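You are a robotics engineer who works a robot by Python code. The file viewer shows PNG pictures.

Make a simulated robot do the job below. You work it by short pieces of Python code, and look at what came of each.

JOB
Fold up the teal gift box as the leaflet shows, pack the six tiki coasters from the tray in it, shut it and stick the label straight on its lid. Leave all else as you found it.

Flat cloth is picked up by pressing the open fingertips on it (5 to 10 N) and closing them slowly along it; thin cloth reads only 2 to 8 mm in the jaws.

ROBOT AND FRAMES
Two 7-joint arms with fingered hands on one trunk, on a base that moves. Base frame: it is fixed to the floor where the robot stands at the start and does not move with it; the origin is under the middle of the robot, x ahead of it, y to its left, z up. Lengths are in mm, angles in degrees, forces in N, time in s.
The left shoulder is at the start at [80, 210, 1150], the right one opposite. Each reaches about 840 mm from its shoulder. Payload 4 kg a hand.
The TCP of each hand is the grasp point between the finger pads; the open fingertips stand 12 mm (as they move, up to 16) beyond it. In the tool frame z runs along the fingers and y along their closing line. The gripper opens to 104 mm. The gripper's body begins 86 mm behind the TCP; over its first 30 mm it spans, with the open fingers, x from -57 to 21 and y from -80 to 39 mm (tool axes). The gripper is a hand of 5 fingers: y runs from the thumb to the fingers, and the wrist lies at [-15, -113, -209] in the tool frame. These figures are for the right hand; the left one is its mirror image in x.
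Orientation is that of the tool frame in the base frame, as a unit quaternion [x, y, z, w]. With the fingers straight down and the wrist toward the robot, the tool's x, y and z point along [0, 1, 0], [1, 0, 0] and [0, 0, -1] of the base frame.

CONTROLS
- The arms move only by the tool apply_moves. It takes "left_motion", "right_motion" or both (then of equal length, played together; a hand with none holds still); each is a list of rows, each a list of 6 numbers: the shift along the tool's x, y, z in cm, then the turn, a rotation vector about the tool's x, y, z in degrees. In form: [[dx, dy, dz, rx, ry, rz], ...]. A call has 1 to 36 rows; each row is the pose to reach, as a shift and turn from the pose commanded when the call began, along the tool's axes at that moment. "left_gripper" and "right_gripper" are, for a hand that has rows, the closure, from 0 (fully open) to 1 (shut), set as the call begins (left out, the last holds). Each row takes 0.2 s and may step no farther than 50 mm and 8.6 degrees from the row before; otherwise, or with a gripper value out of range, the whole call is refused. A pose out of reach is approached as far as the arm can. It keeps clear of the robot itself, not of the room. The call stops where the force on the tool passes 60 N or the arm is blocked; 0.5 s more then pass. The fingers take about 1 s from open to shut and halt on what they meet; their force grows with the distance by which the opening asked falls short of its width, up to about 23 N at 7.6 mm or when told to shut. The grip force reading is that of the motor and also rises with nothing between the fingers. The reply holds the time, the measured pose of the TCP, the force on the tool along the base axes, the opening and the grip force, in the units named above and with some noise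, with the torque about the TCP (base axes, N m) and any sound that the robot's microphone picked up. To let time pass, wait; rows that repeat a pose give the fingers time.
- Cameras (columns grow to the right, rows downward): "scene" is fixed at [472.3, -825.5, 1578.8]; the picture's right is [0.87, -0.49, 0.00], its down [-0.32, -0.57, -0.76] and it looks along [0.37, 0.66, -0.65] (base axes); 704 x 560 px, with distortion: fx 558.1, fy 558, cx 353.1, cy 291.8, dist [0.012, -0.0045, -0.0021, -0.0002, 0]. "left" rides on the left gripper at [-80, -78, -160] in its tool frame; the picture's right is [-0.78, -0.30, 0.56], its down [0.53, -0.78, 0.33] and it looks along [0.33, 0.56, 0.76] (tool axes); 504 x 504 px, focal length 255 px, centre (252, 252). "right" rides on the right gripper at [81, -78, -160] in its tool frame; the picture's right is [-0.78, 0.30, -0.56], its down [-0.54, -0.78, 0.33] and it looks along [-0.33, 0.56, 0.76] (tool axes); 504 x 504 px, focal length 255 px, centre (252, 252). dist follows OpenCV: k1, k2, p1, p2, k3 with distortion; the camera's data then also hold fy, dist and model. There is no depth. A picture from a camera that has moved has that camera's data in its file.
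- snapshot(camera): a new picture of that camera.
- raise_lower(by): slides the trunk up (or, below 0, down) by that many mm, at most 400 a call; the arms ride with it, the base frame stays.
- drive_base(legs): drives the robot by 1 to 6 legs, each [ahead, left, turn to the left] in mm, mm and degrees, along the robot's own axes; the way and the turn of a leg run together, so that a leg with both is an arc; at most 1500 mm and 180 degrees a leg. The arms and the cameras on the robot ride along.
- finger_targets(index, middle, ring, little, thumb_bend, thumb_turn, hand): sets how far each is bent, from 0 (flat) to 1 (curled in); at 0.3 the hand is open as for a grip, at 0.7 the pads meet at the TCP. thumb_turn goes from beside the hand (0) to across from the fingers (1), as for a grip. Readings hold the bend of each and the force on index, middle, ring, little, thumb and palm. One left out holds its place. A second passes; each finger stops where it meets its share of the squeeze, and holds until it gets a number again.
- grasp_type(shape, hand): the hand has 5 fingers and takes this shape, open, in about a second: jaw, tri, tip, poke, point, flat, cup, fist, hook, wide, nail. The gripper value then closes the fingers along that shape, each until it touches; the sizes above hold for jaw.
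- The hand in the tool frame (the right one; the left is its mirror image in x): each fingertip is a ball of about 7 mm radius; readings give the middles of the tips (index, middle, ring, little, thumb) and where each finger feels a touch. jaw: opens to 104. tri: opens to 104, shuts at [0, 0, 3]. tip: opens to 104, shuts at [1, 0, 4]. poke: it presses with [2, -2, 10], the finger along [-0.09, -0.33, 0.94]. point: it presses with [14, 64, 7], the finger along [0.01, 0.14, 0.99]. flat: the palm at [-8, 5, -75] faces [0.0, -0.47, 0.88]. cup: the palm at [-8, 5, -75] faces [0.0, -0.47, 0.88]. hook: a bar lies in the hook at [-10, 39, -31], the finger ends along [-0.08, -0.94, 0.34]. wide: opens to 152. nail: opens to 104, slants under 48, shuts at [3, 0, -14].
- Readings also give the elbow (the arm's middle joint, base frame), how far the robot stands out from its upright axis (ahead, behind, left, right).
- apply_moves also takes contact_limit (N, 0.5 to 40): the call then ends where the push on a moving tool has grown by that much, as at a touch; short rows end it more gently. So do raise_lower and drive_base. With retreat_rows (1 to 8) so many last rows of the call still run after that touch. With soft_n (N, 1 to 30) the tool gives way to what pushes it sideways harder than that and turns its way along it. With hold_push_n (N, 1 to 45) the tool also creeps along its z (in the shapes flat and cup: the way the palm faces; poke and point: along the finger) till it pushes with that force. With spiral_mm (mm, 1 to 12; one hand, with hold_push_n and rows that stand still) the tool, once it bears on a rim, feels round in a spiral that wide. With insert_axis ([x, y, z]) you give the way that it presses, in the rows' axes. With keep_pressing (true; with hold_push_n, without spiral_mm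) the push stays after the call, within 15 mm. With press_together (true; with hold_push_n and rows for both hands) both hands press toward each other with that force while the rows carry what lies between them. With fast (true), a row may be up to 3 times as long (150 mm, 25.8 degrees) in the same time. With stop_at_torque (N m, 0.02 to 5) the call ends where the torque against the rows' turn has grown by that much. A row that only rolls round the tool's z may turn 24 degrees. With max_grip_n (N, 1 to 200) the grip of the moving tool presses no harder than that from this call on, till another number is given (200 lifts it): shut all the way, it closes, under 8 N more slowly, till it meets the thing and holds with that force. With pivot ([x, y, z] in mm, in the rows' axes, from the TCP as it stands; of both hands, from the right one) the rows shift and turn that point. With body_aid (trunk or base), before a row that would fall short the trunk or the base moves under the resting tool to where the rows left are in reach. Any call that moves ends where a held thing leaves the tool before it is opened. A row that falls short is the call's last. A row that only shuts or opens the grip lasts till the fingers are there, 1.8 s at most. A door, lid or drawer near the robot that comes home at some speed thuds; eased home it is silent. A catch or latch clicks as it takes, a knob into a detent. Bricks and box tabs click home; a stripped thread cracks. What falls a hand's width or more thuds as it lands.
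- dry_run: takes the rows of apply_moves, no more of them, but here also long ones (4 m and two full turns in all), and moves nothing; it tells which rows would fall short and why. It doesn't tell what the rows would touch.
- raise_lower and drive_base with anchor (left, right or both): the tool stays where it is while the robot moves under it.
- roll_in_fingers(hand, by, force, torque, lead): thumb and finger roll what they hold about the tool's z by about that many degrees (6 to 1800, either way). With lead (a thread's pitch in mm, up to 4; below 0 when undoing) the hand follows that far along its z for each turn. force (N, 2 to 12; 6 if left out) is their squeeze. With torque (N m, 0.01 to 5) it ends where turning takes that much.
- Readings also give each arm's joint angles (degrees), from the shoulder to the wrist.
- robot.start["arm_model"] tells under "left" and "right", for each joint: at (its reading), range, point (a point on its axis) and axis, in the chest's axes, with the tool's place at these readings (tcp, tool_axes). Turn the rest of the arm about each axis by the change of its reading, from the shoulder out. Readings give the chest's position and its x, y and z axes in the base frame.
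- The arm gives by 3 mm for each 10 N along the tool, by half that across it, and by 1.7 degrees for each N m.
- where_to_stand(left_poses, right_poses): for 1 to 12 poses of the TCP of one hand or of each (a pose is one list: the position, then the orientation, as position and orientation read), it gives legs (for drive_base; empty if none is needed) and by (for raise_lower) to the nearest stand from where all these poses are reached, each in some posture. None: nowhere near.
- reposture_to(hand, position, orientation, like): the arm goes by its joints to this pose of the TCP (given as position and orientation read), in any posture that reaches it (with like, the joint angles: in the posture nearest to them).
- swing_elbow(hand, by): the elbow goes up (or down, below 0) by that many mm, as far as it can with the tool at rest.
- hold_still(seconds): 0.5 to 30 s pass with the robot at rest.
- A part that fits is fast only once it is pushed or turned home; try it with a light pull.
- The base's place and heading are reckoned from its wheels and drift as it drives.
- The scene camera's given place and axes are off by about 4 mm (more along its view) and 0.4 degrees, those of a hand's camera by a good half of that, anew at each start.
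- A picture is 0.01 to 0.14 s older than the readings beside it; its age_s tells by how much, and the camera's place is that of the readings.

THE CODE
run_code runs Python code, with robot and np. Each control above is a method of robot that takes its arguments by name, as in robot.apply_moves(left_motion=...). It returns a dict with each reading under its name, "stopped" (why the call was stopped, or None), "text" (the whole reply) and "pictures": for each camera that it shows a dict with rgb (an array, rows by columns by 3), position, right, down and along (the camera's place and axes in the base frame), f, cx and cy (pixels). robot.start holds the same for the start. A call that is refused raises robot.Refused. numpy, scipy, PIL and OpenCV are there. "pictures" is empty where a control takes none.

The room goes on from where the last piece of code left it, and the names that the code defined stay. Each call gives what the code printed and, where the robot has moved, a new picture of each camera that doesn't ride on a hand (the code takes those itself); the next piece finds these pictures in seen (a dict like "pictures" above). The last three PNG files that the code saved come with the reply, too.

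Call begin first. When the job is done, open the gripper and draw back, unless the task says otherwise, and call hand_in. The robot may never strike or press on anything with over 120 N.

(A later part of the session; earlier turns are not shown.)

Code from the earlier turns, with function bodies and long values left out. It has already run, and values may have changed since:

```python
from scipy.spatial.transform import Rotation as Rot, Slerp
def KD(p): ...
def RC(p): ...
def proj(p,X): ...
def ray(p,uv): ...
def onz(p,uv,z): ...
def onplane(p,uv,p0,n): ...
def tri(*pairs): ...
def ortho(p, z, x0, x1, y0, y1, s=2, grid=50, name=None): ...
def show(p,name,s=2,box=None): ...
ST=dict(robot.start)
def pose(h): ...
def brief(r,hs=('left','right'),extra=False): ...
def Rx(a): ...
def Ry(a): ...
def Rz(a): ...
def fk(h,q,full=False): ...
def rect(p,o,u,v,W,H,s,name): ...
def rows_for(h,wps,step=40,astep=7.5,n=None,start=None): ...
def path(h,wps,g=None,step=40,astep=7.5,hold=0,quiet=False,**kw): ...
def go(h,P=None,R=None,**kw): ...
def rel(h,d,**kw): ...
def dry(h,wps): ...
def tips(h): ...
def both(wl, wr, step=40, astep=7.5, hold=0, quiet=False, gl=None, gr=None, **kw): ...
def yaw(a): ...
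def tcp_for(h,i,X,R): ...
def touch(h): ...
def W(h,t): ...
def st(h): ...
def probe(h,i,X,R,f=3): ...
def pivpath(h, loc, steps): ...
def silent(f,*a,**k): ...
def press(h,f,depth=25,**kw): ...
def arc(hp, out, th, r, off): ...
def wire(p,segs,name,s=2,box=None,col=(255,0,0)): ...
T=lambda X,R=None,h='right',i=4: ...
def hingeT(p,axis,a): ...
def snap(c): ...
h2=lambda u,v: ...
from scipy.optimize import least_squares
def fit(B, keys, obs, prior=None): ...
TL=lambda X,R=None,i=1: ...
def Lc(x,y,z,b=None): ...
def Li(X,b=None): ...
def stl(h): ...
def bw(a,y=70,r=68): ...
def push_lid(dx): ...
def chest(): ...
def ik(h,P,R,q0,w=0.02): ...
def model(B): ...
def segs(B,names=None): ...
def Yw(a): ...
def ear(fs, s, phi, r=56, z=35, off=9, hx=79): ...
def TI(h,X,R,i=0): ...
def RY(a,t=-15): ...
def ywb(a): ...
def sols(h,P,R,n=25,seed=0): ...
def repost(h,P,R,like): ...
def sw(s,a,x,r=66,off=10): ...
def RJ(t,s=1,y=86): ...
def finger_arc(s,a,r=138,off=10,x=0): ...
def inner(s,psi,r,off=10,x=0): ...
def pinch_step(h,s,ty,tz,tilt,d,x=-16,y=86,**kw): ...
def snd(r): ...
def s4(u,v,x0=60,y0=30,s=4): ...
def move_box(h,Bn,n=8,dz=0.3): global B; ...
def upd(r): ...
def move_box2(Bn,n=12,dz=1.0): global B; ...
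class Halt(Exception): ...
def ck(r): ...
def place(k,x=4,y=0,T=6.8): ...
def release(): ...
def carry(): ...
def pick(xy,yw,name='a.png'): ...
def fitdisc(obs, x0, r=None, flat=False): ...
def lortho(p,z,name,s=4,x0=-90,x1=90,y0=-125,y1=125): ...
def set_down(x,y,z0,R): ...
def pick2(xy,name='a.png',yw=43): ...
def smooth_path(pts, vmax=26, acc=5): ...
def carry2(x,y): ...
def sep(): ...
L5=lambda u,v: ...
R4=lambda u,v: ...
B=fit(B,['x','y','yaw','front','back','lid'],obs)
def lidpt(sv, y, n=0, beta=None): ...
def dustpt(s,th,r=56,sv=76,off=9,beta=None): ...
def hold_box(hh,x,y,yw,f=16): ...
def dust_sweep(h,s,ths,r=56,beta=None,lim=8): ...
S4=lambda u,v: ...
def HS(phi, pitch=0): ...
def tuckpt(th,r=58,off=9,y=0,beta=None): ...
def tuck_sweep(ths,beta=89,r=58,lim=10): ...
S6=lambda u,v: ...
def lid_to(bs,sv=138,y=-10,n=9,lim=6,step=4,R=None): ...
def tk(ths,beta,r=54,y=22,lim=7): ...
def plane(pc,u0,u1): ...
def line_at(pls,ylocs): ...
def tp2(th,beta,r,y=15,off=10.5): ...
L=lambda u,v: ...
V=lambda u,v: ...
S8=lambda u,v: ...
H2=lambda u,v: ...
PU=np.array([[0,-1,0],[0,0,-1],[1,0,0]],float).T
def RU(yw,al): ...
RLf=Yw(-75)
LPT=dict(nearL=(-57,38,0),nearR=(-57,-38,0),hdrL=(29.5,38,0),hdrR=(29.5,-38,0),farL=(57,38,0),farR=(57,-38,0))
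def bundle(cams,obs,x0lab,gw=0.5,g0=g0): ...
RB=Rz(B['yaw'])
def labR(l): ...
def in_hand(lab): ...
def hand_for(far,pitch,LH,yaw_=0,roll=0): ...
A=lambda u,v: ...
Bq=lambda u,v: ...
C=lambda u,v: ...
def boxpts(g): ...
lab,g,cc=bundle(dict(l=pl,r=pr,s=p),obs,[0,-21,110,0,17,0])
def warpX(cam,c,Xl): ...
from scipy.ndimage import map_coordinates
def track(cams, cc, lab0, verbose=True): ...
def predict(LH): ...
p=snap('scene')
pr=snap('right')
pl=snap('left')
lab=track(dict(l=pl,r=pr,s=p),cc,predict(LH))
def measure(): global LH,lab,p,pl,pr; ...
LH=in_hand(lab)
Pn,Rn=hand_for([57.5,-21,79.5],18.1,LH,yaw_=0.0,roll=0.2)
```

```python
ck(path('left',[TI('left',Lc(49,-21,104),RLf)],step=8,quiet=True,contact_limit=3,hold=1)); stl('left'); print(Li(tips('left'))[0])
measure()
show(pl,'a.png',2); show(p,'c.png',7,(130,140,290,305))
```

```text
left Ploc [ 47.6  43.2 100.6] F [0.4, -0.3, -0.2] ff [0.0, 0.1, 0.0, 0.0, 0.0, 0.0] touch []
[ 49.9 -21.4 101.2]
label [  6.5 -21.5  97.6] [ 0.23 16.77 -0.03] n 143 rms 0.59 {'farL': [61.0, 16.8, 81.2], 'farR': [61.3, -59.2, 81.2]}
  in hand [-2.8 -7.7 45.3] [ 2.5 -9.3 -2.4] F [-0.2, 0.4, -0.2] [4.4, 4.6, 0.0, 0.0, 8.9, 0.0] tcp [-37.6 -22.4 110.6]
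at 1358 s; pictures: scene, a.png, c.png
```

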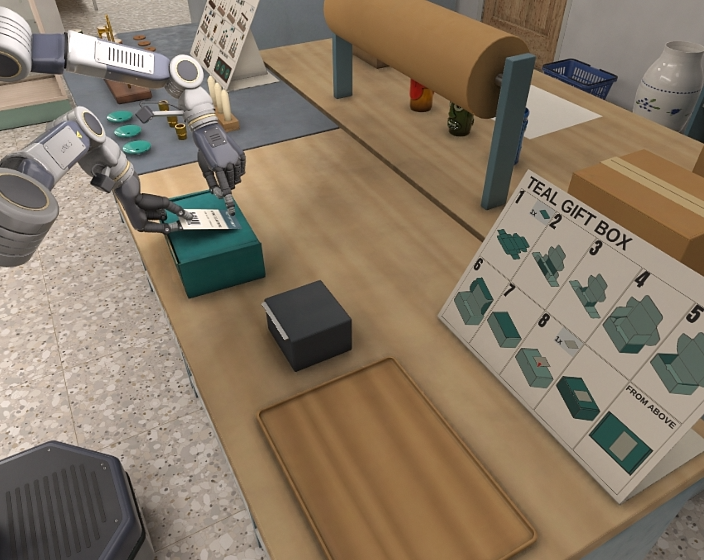

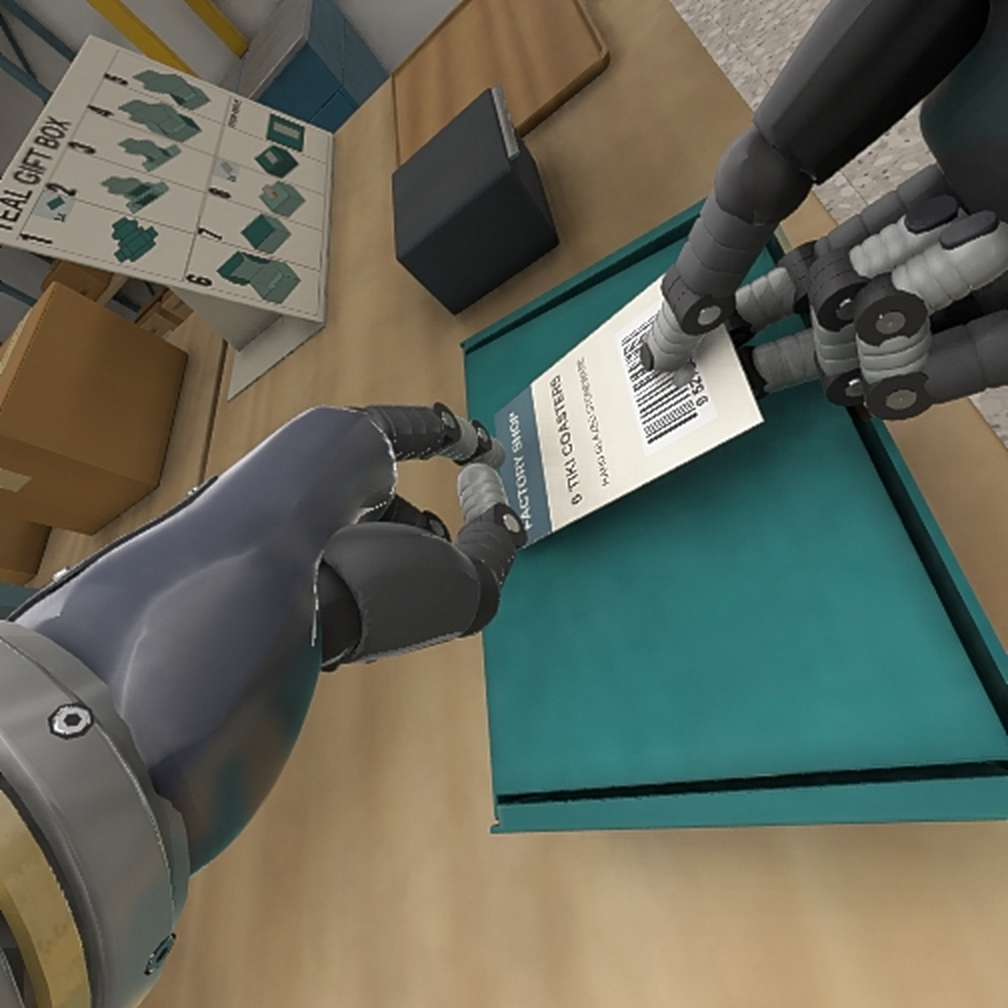

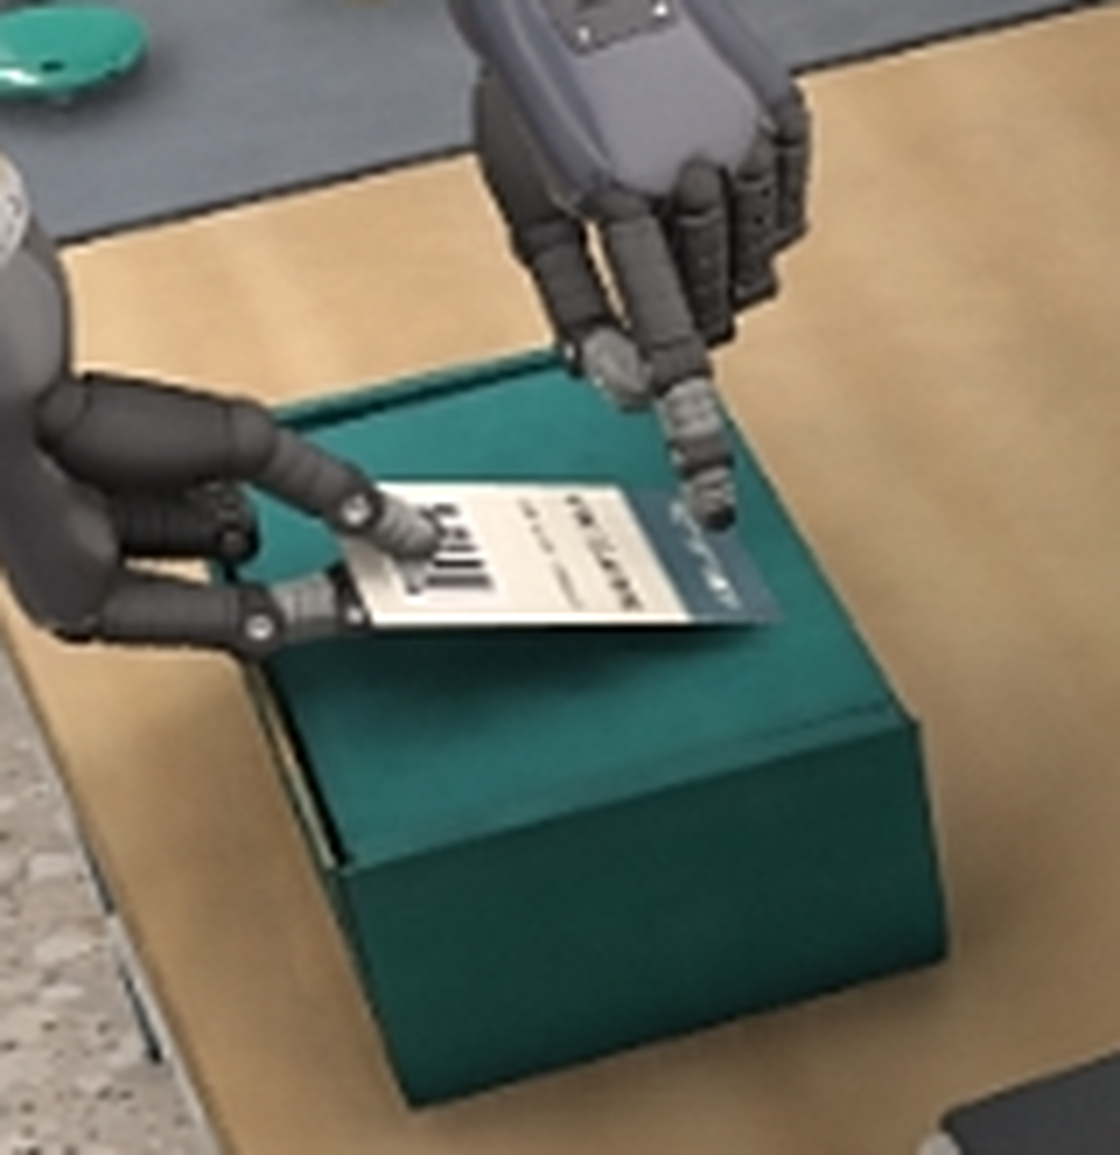

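```python
r=silent(path,'left',[TI('left',Lc(49,-21,90),RLf)],step=1.5,contact_limit=1.8,quiet=True); print(r['stopped']); stl('left'); print(Li(tips('left'))[0])
r=rel('left',[0,0,0.01],hold=5,hold_push_n=3.5,keep_pressing=True,quiet=True); stl('left'); print(Li(tips('left'))[0],r.get('heard'))
measure()
show(pl,'a.png',2); show(p,'c.png',7,(130,140,290,305))
```

```text
stopped in row 8 (left hand): the force on the tool changed by as much as was asked; the commanded pose now lies on the row's line, as far along as the tool got
left Ploc [46.3 40.5 91.2] F [1.1, 0.0, 1.4] ff [1.1, 0.0, 0.0, 0.0, 0.0, 0.1] touch [(0, [48.1, -23.6, 85.4])]
[ 49.3 -24.   91.5]
left Ploc [45.5 40.7 91.3] F [0.6, 0.3, 3.5] ff [3.3, 0.1, 0.1, 0.0, 0.0, 0.0] touch [(0, [45.6, -28.3, 86.8])]
[ 48.6 -23.8  91.8] None
label [  6.8 -21.8  97.6] [ 0.1 16.8 -0.6] n 143 rms 0.8 {'farL': [61.2, 16.3, 80.8], 'farR': [61.6, -59.7, 81.5]}
  in hand [-2.5 -7.9 45.7] [ 2.4 -9.3 -2.9] F [0.0, 0.4, -0.3] [4.4, 4.7, 0.1, 0.0, 8.8, 0.1] tcp [-37.8 -22.4 110.6]
at 1362 s; pictures: scene, a.png, c.png
```

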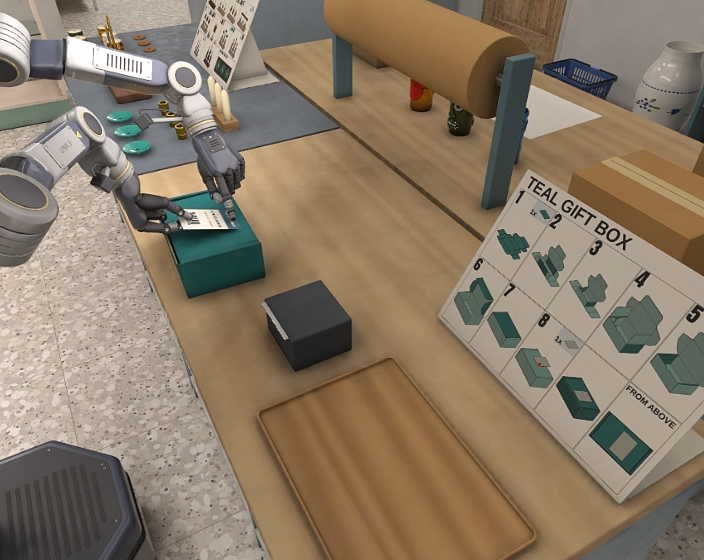

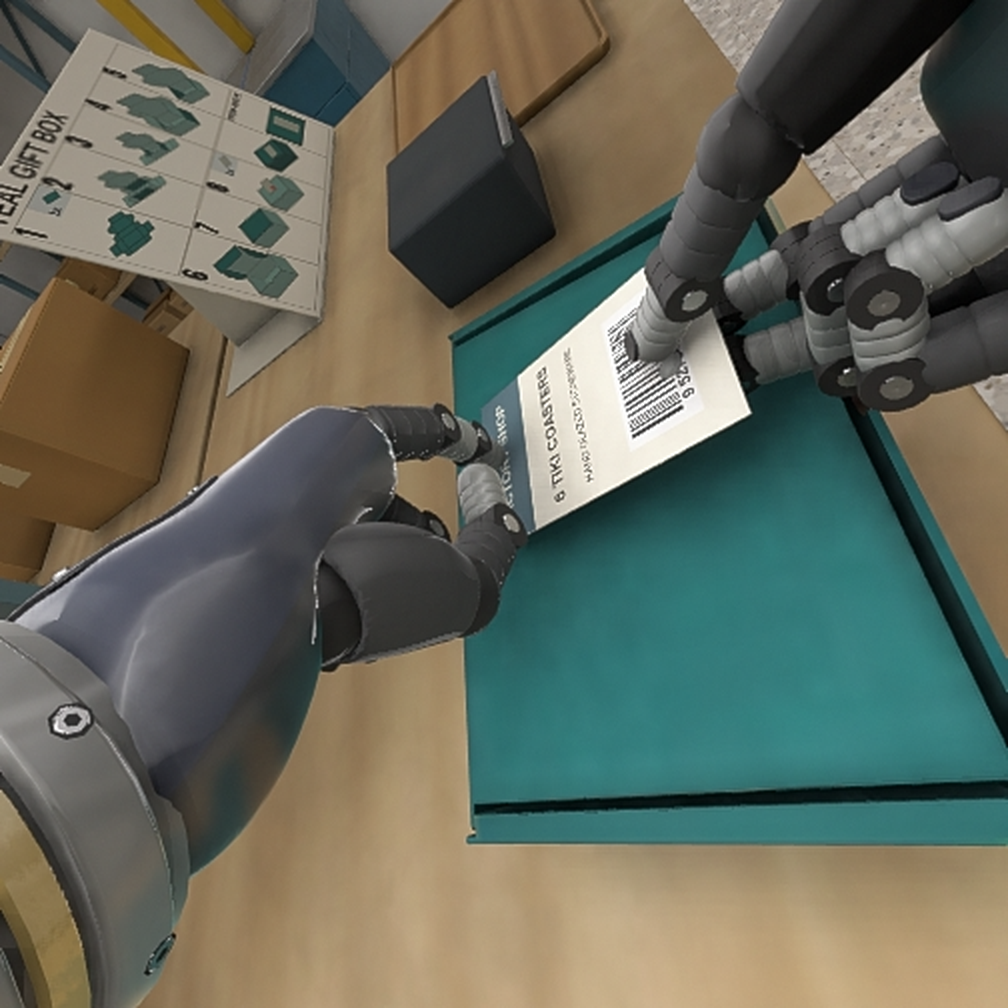

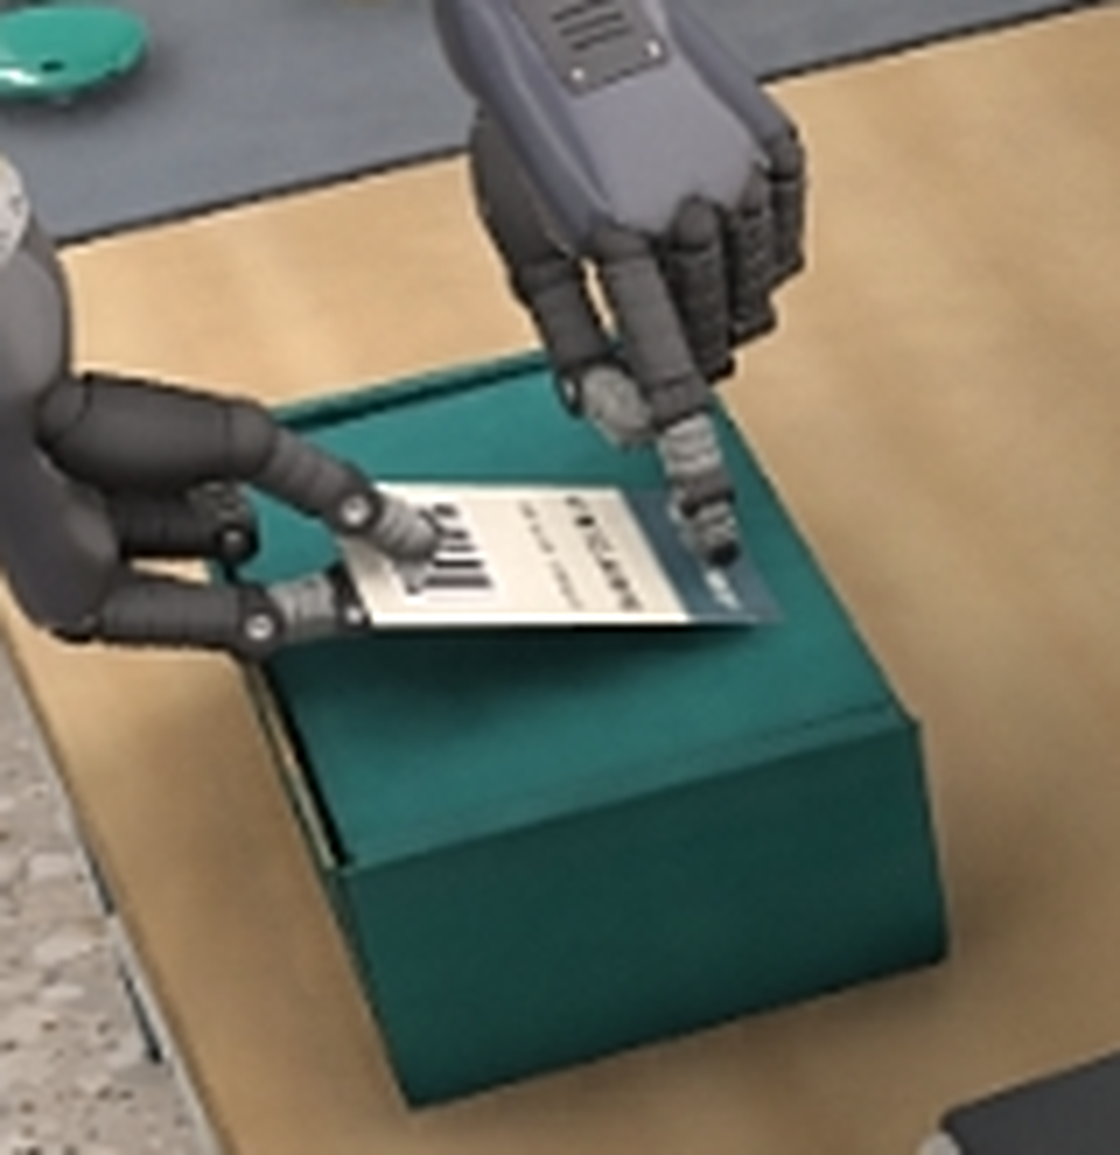

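```python
r=rel('right',[0,0,0.01],g=0.93,hold=4,quiet=True); print(r['stopped'],ST['right_fingertips'],ST['right_finger forces'],ST.get('right_touch')); stl('left')
measure()
ex=Lc(1,0,0)-Lc(0,0,0)
r=rel('right',-12*ex,step=1.5,contact_limit=3,quiet=True); stl('right'); stl('left')
p=snap('scene'); pl=snap('left')
show(pl,'a.png',2); show(p,'c.png',7,(130,140,290,305))
```

```text
None [[9.1, 9.8, 3.8], [-9.2, 9.7, 4.1], [-25.7, -3.8, -66.1], [-36.7, -6.3, -70.2], [-0.2, -10.8, 3.6]] [0.0, 3.7, 0.0, 0.1, 0.0, 0.0] [None, [-7.6, 46.8, -25.2], None, None, None]
left Ploc [45.4 41.  90.9] F [0.1, 0.5, 3.1] ff [2.4, 0.0, 0.0, 0.0, 0.0, 0.1] touch [(0, [46.5, -27.3, 86.6])]
label [  6.5 -21.7  96.4] [ 0.17 15.22 -0.39] n 143 rms 0.58 {'farL': [61.3, 16.5, 81.2], 'farR': [61.7, -59.5, 81.7]}
  in hand [-2.  -5.9 45.7] [  2.7 -11.1  -2.9] F [1.5, -0.2, 3.8] [0.0, 3.7, 0.0, 0.1, 0.0, 0.0] tcp [-37.1 -21.8 111.4]
right Ploc [-50.1 -20.7 110.7] F [-0.7, -0.7, -0.4] ff [0.4, 0.0, 0.1, 0.0, 0.0, 0.0] touch [(0, [-50.3, -28.6, 107.1])]
left Ploc [46.8 40.2 91. ] F [-1.3, -0.3, 3.8] ff [3.1, 0.0, 0.0, 0.1, 0.0, 0.0] touch [(0, [47.8, -26.7, 86.1])]
at 1366 s; pictures: scene, a.png, c.png
```

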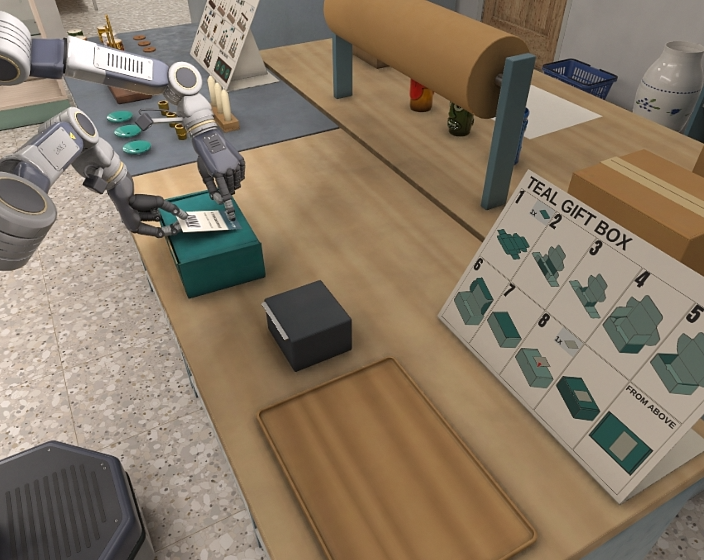

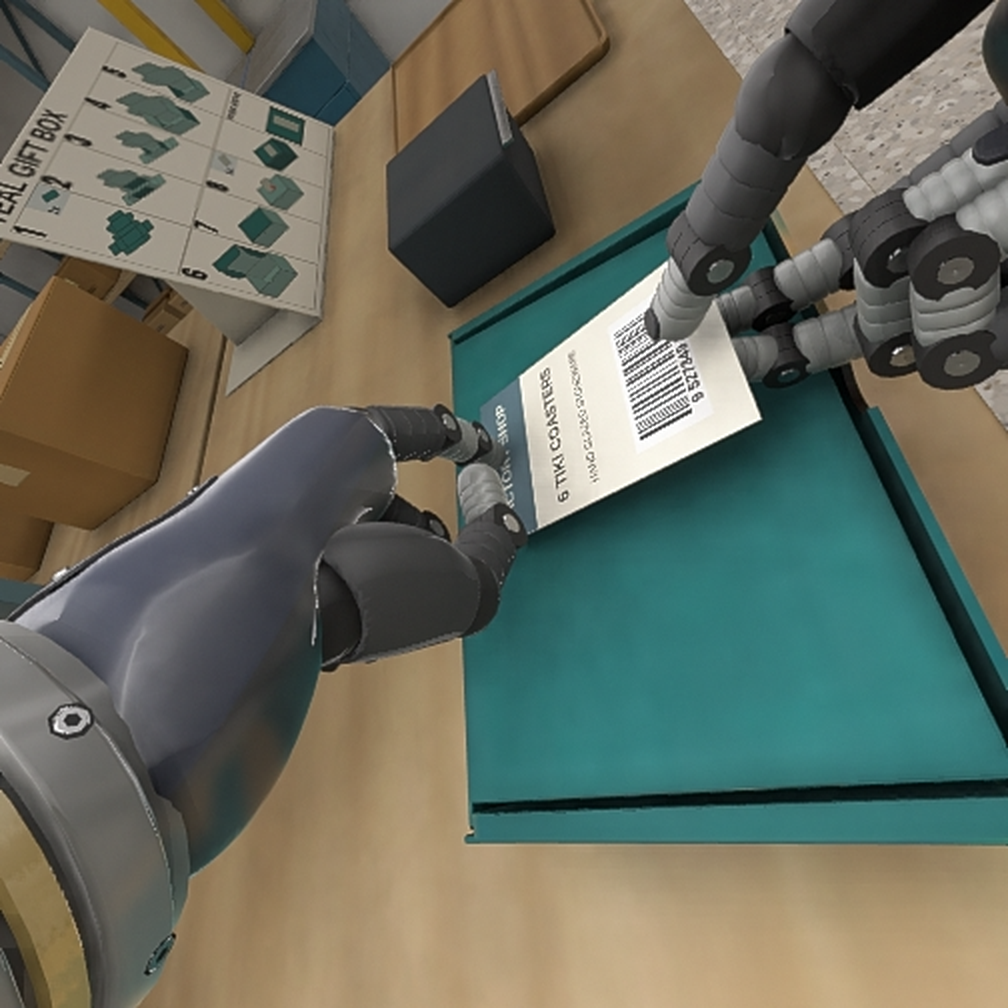

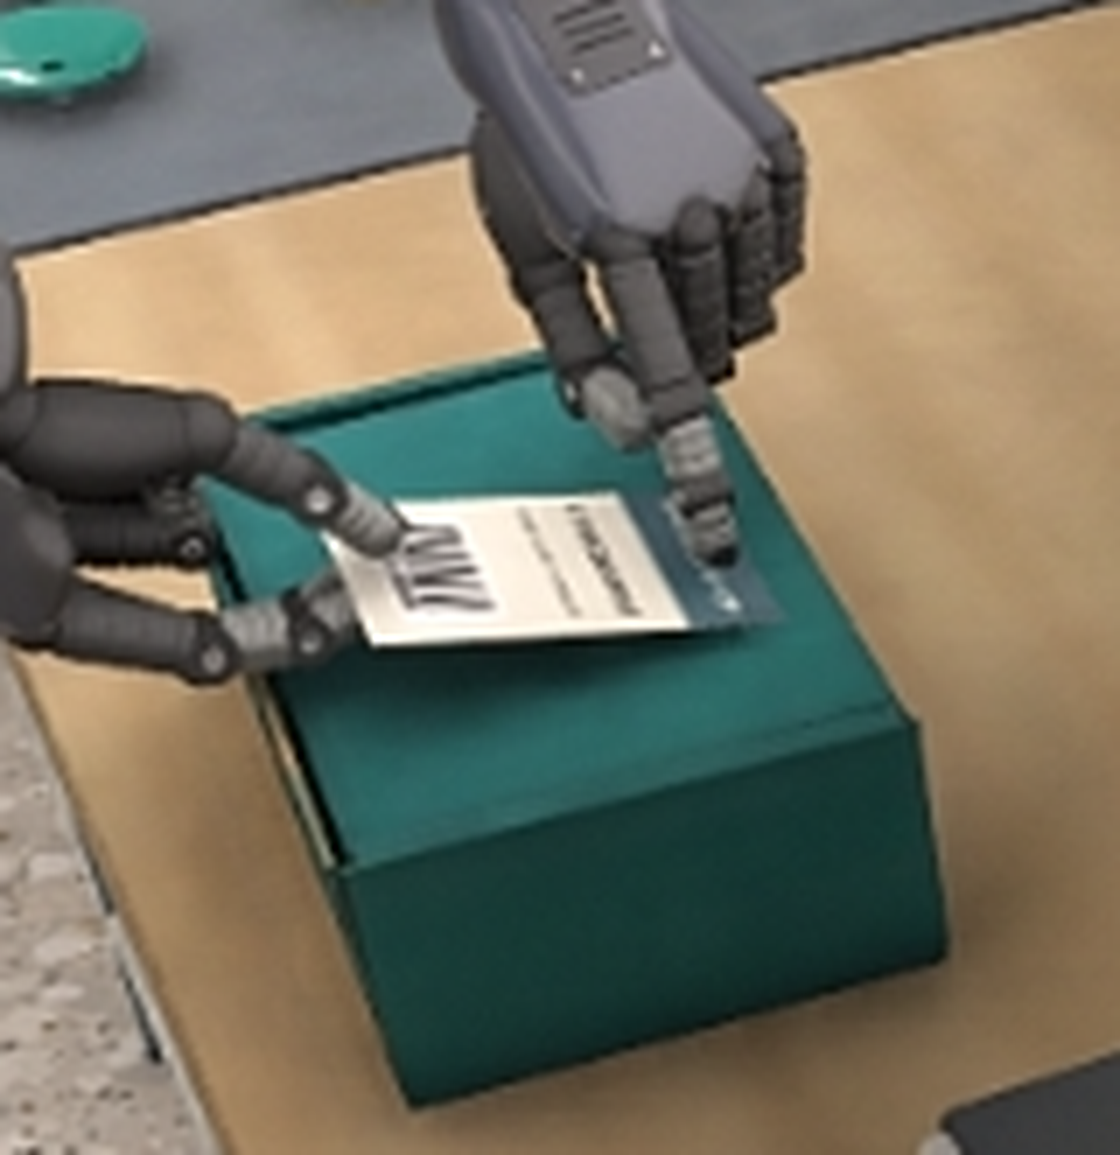

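```python
r=rel('right',-16*ex+[0,0,0.5],step=1.0,contact_limit=3,quiet=True,hold=3); stl('right'); stl('left'); print(r.get('heard'))
p=snap('scene'); pl=snap('left')
show(pl,'a.png',2); show(p,'c.png',7,(130,140,290,305))
```

```text
right Ploc [-65.  -21.8 110.5] F [0.9, -0.3, -0.5] ff [0.0, 0.0, 0.0, 0.0, 0.1, 0.0] touch []
left Ploc [45.4 41.4 87.9] F [0.2, 1.6, 2.8] ff [3.0, 0.0, 0.1, 0.0, 0.0, 0.1] touch [(0, [48.5, -23.5, 82.2])]
None
at 1370 s; pictures: scene, a.png, c.png
```

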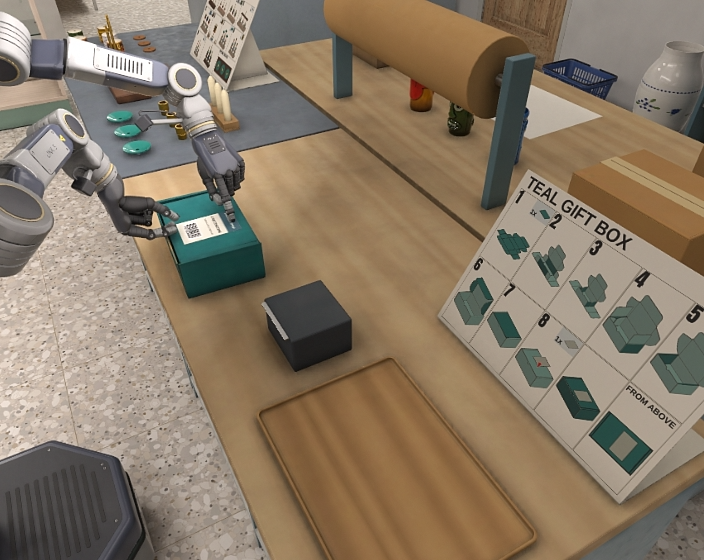

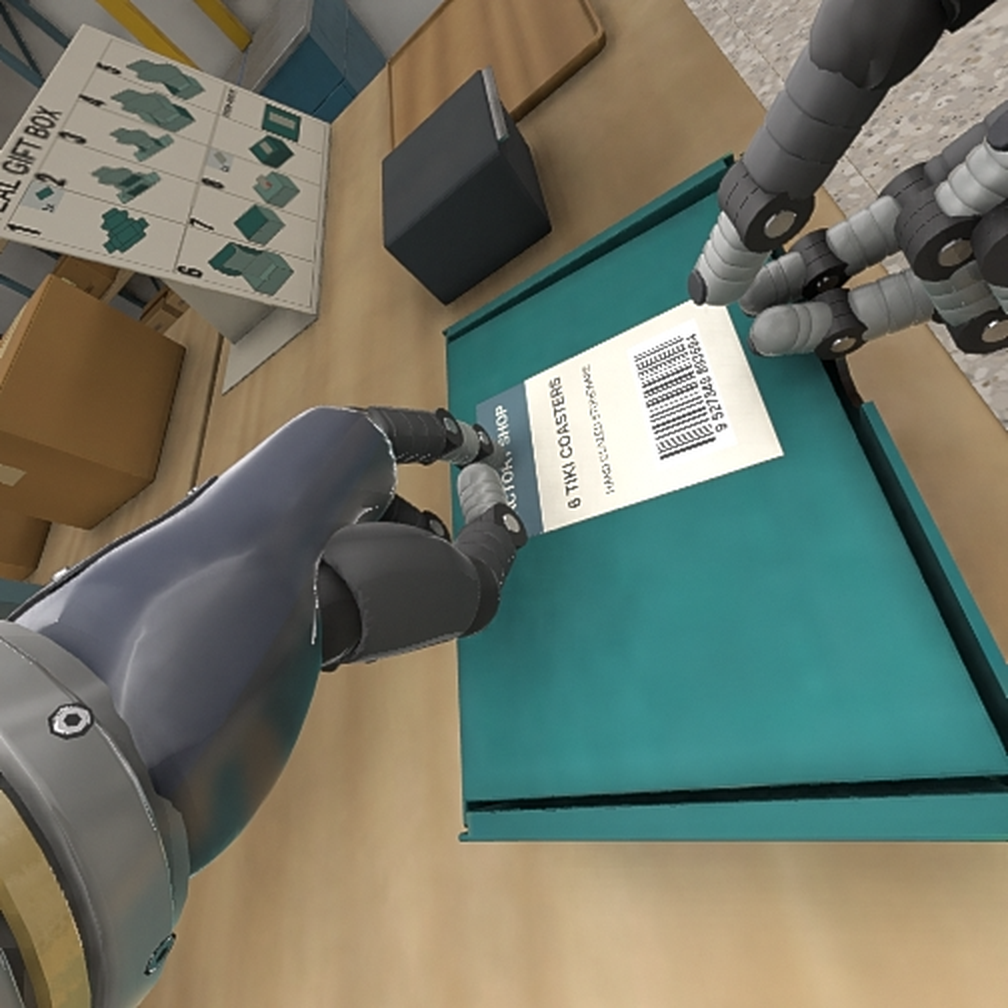

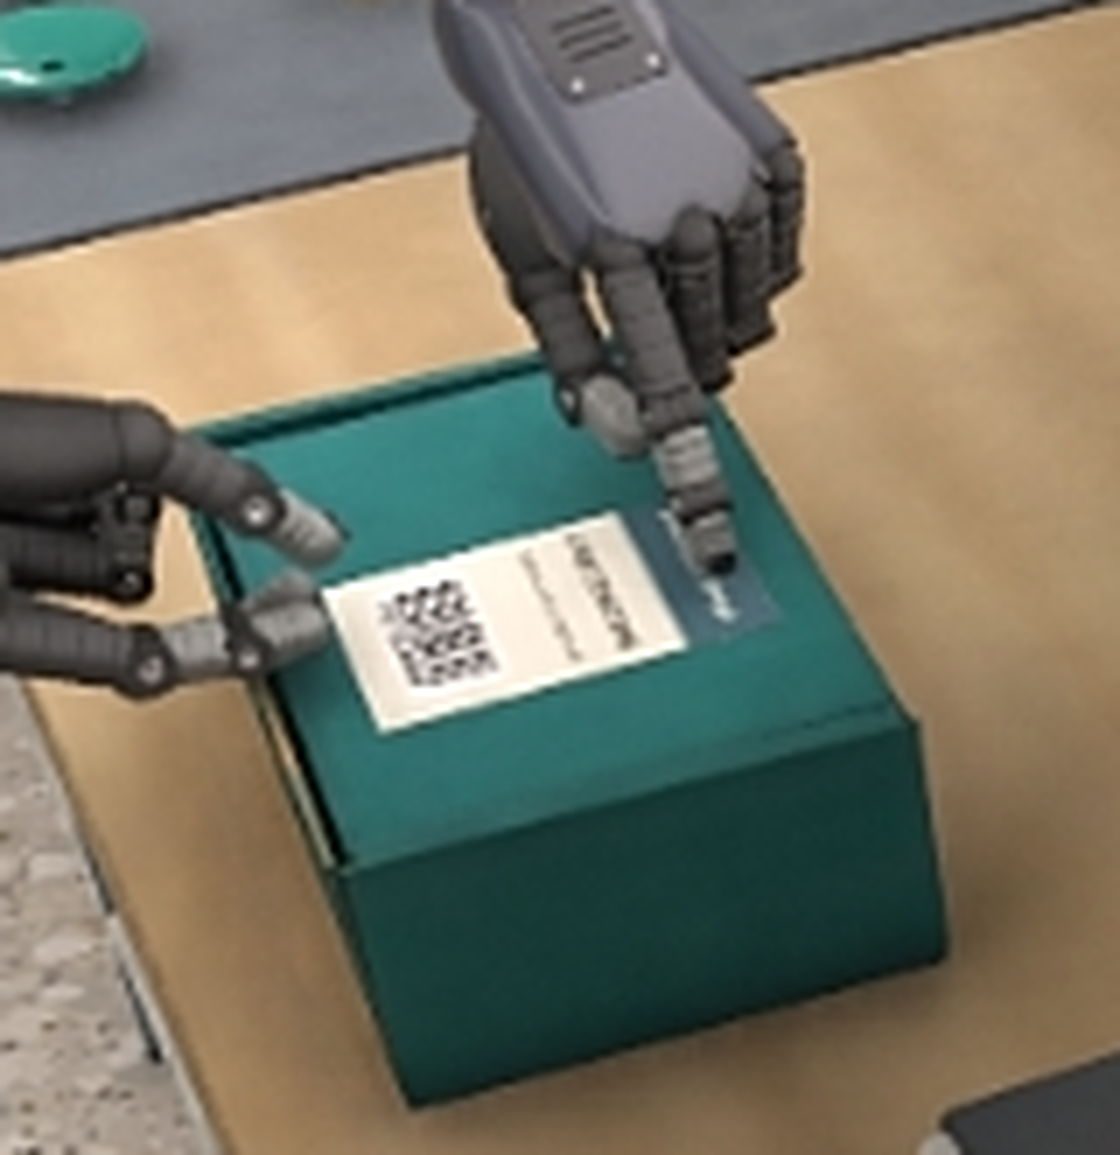

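```python
ck(path('right',[(Lc(-72,-22,122),None),(Lc(-110,-90,190),RU(B['yaw'],20))],step=10,quiet=True)); stl('right')
r=rel('left',[0,0,0.01],hold=8,hold_push_n=7,quiet=True); stl('left'); print(r.get('heard'),r['stopped'])
ck(rel('left',[0,0,15],step=3,quiet=True))
ck(path('left',[TI('left',Lc(95,-60,175),RLf)],step=15,quiet=True,hold=1))
p=snap('scene'); pl=snap('left'); pr=snap('right')
lortho(pl,81,'a.png'); show(pl,'b.png',2); show(p,'c.png',7,(130,140,290,305))
```

```text
right Ploc [-110.4  -92.2  190.1] F [0.0, 0.5, -0.1] ff [0.1, 0.1, 0.1, 0.0, 0.0, 0.0] touch []
left Ploc [44.  39.9 87.5] F [0.5, 2.3, 6.1] ff [5.5, 0.0, 0.0, 0.0, 0.1, 0.0] touch [(0, [49.3, -26.7, 82.9])]
None None
at 1378 s; pictures: scene, a.png, b.png, c.png
```

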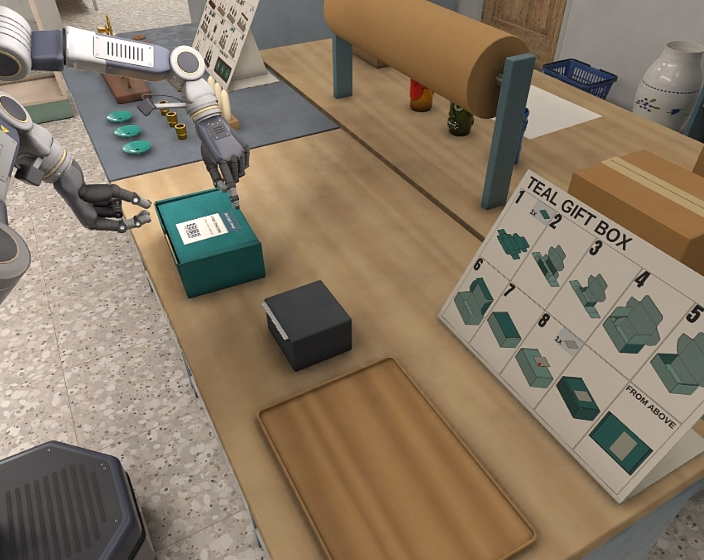

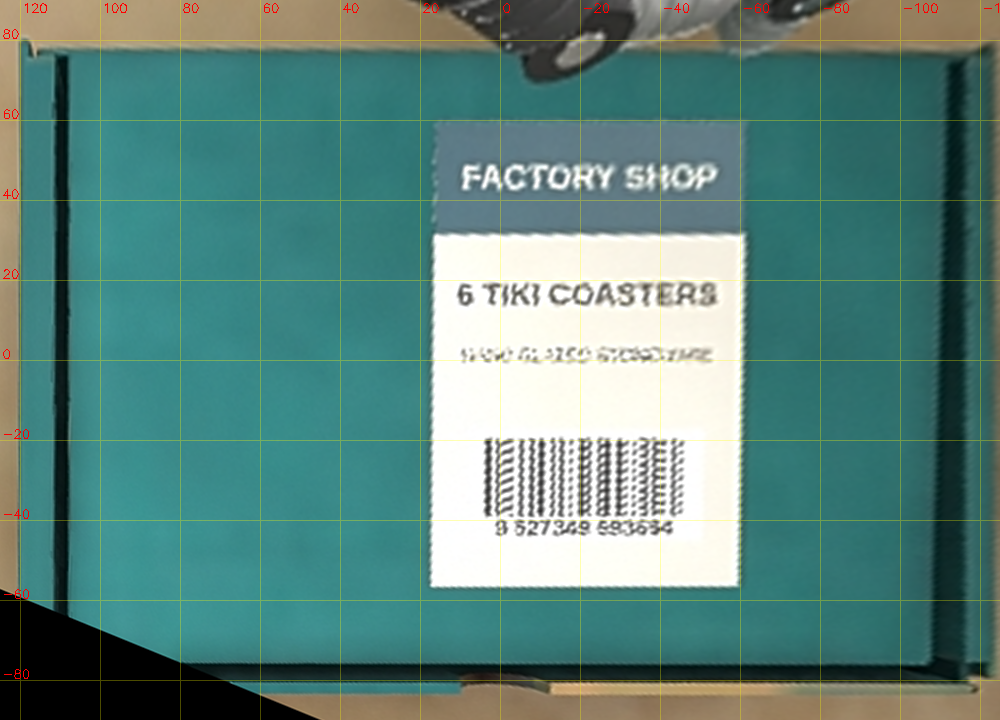

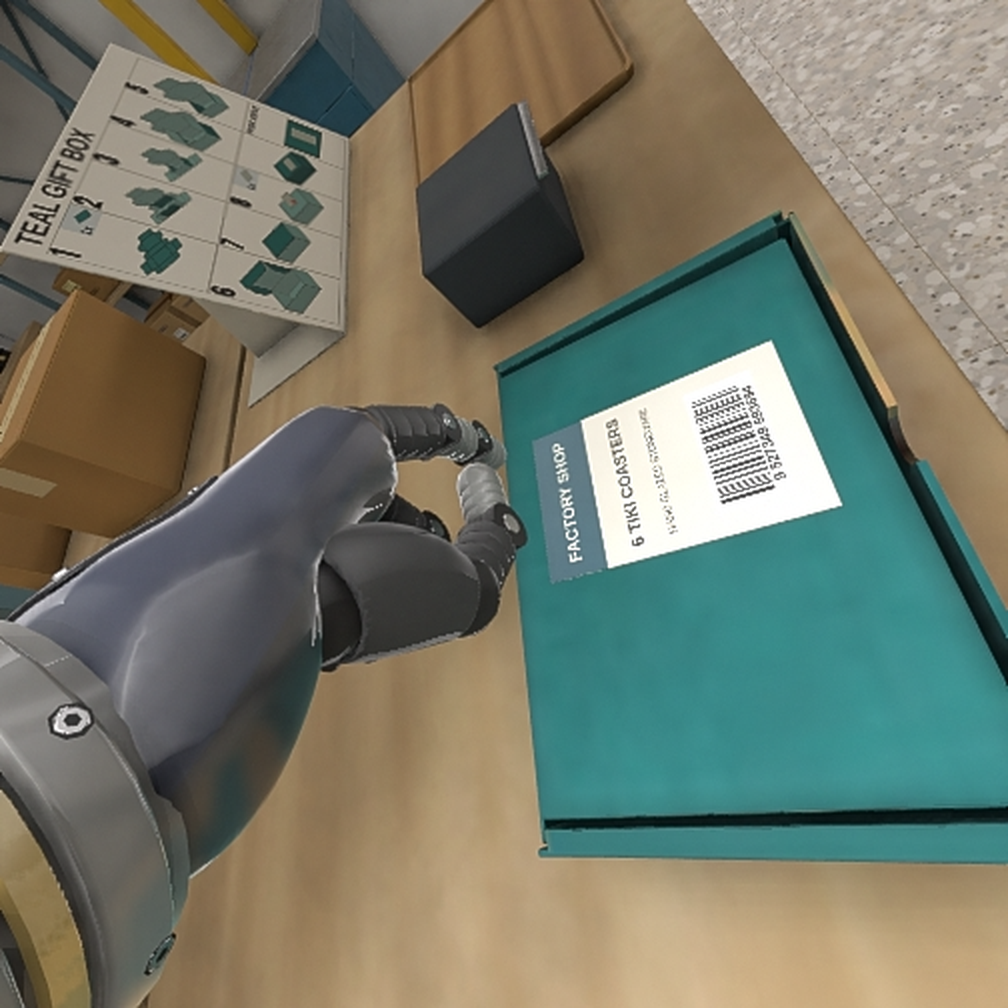

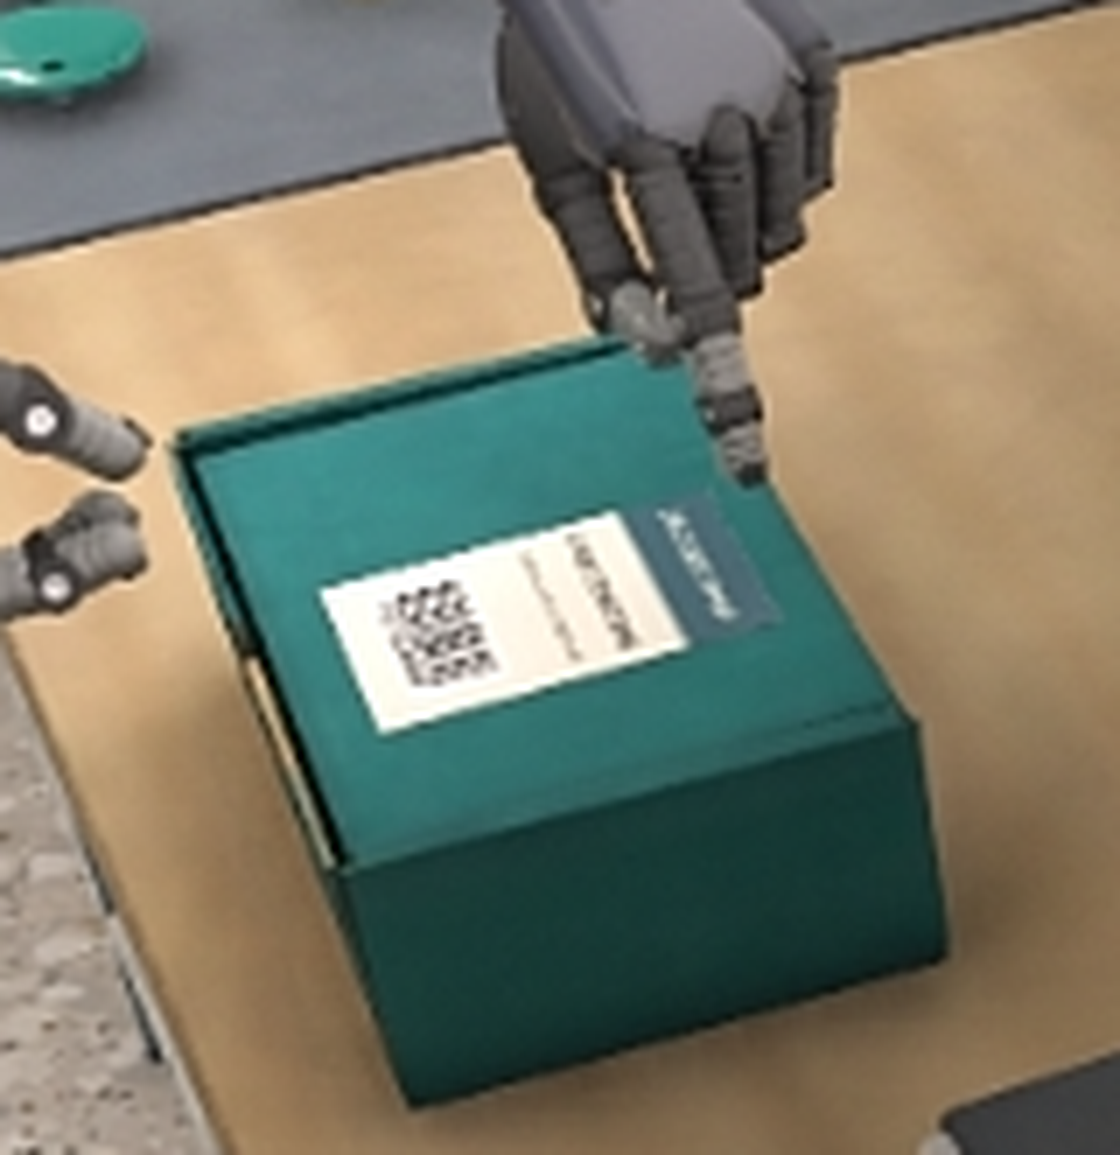

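```python
ck(path('right',[(np.array([560,-170,1080]),RU(0,15))],step=25,quiet=True))
def dab(x,y,f=7,n=6):
    ck(path('left',[TI('left',Lc(x,y,99),RLf)],step=15,quiet=True))
    r=silent(path,'left',[TI('left',Lc(x,y,82),RLf)],step=2,contact_limit=2.5,quiet=True)
    r=rel('left',[0,0,0.01],hold=n,hold_push_n=f,quiet=True); stl('left'); 
    if r.get('heard') or r['stopped']: print(r.get('heard'),r['stopped'])
    ck(rel('left',[0,0,12],step=4,quiet=True))
ck(path('left',[TI('left',Lc(2,-21,130),RLf)],step=20,quiet=True))
dab(2,-21,9,9)
p=snap('scene'); show(p,'a.png',7,(130,140,290,305))
dab(-42,-21,7)
p=snap('scene'); show(p,'b.png',7,(130,140,290,305))
```

```text
left Ploc [ 0.3 43.  85.5] F [-0.8, 2.9, 10.0] ff [9.4, 0.0, 0.1, 0.0, 0.0, 0.1] touch [(0, [4.3, -25.5, 81.5])]
left Ploc [-46.1  41.3  83.4] F [-0.1, 1.1, 6.4] ff [6.2, 0.1, 0.0, 0.1, 0.1, 0.0] touch [(0, [-40.5, -26.2, 79.4])]
at 1396 s; pictures: scene, a.png, b.png
```

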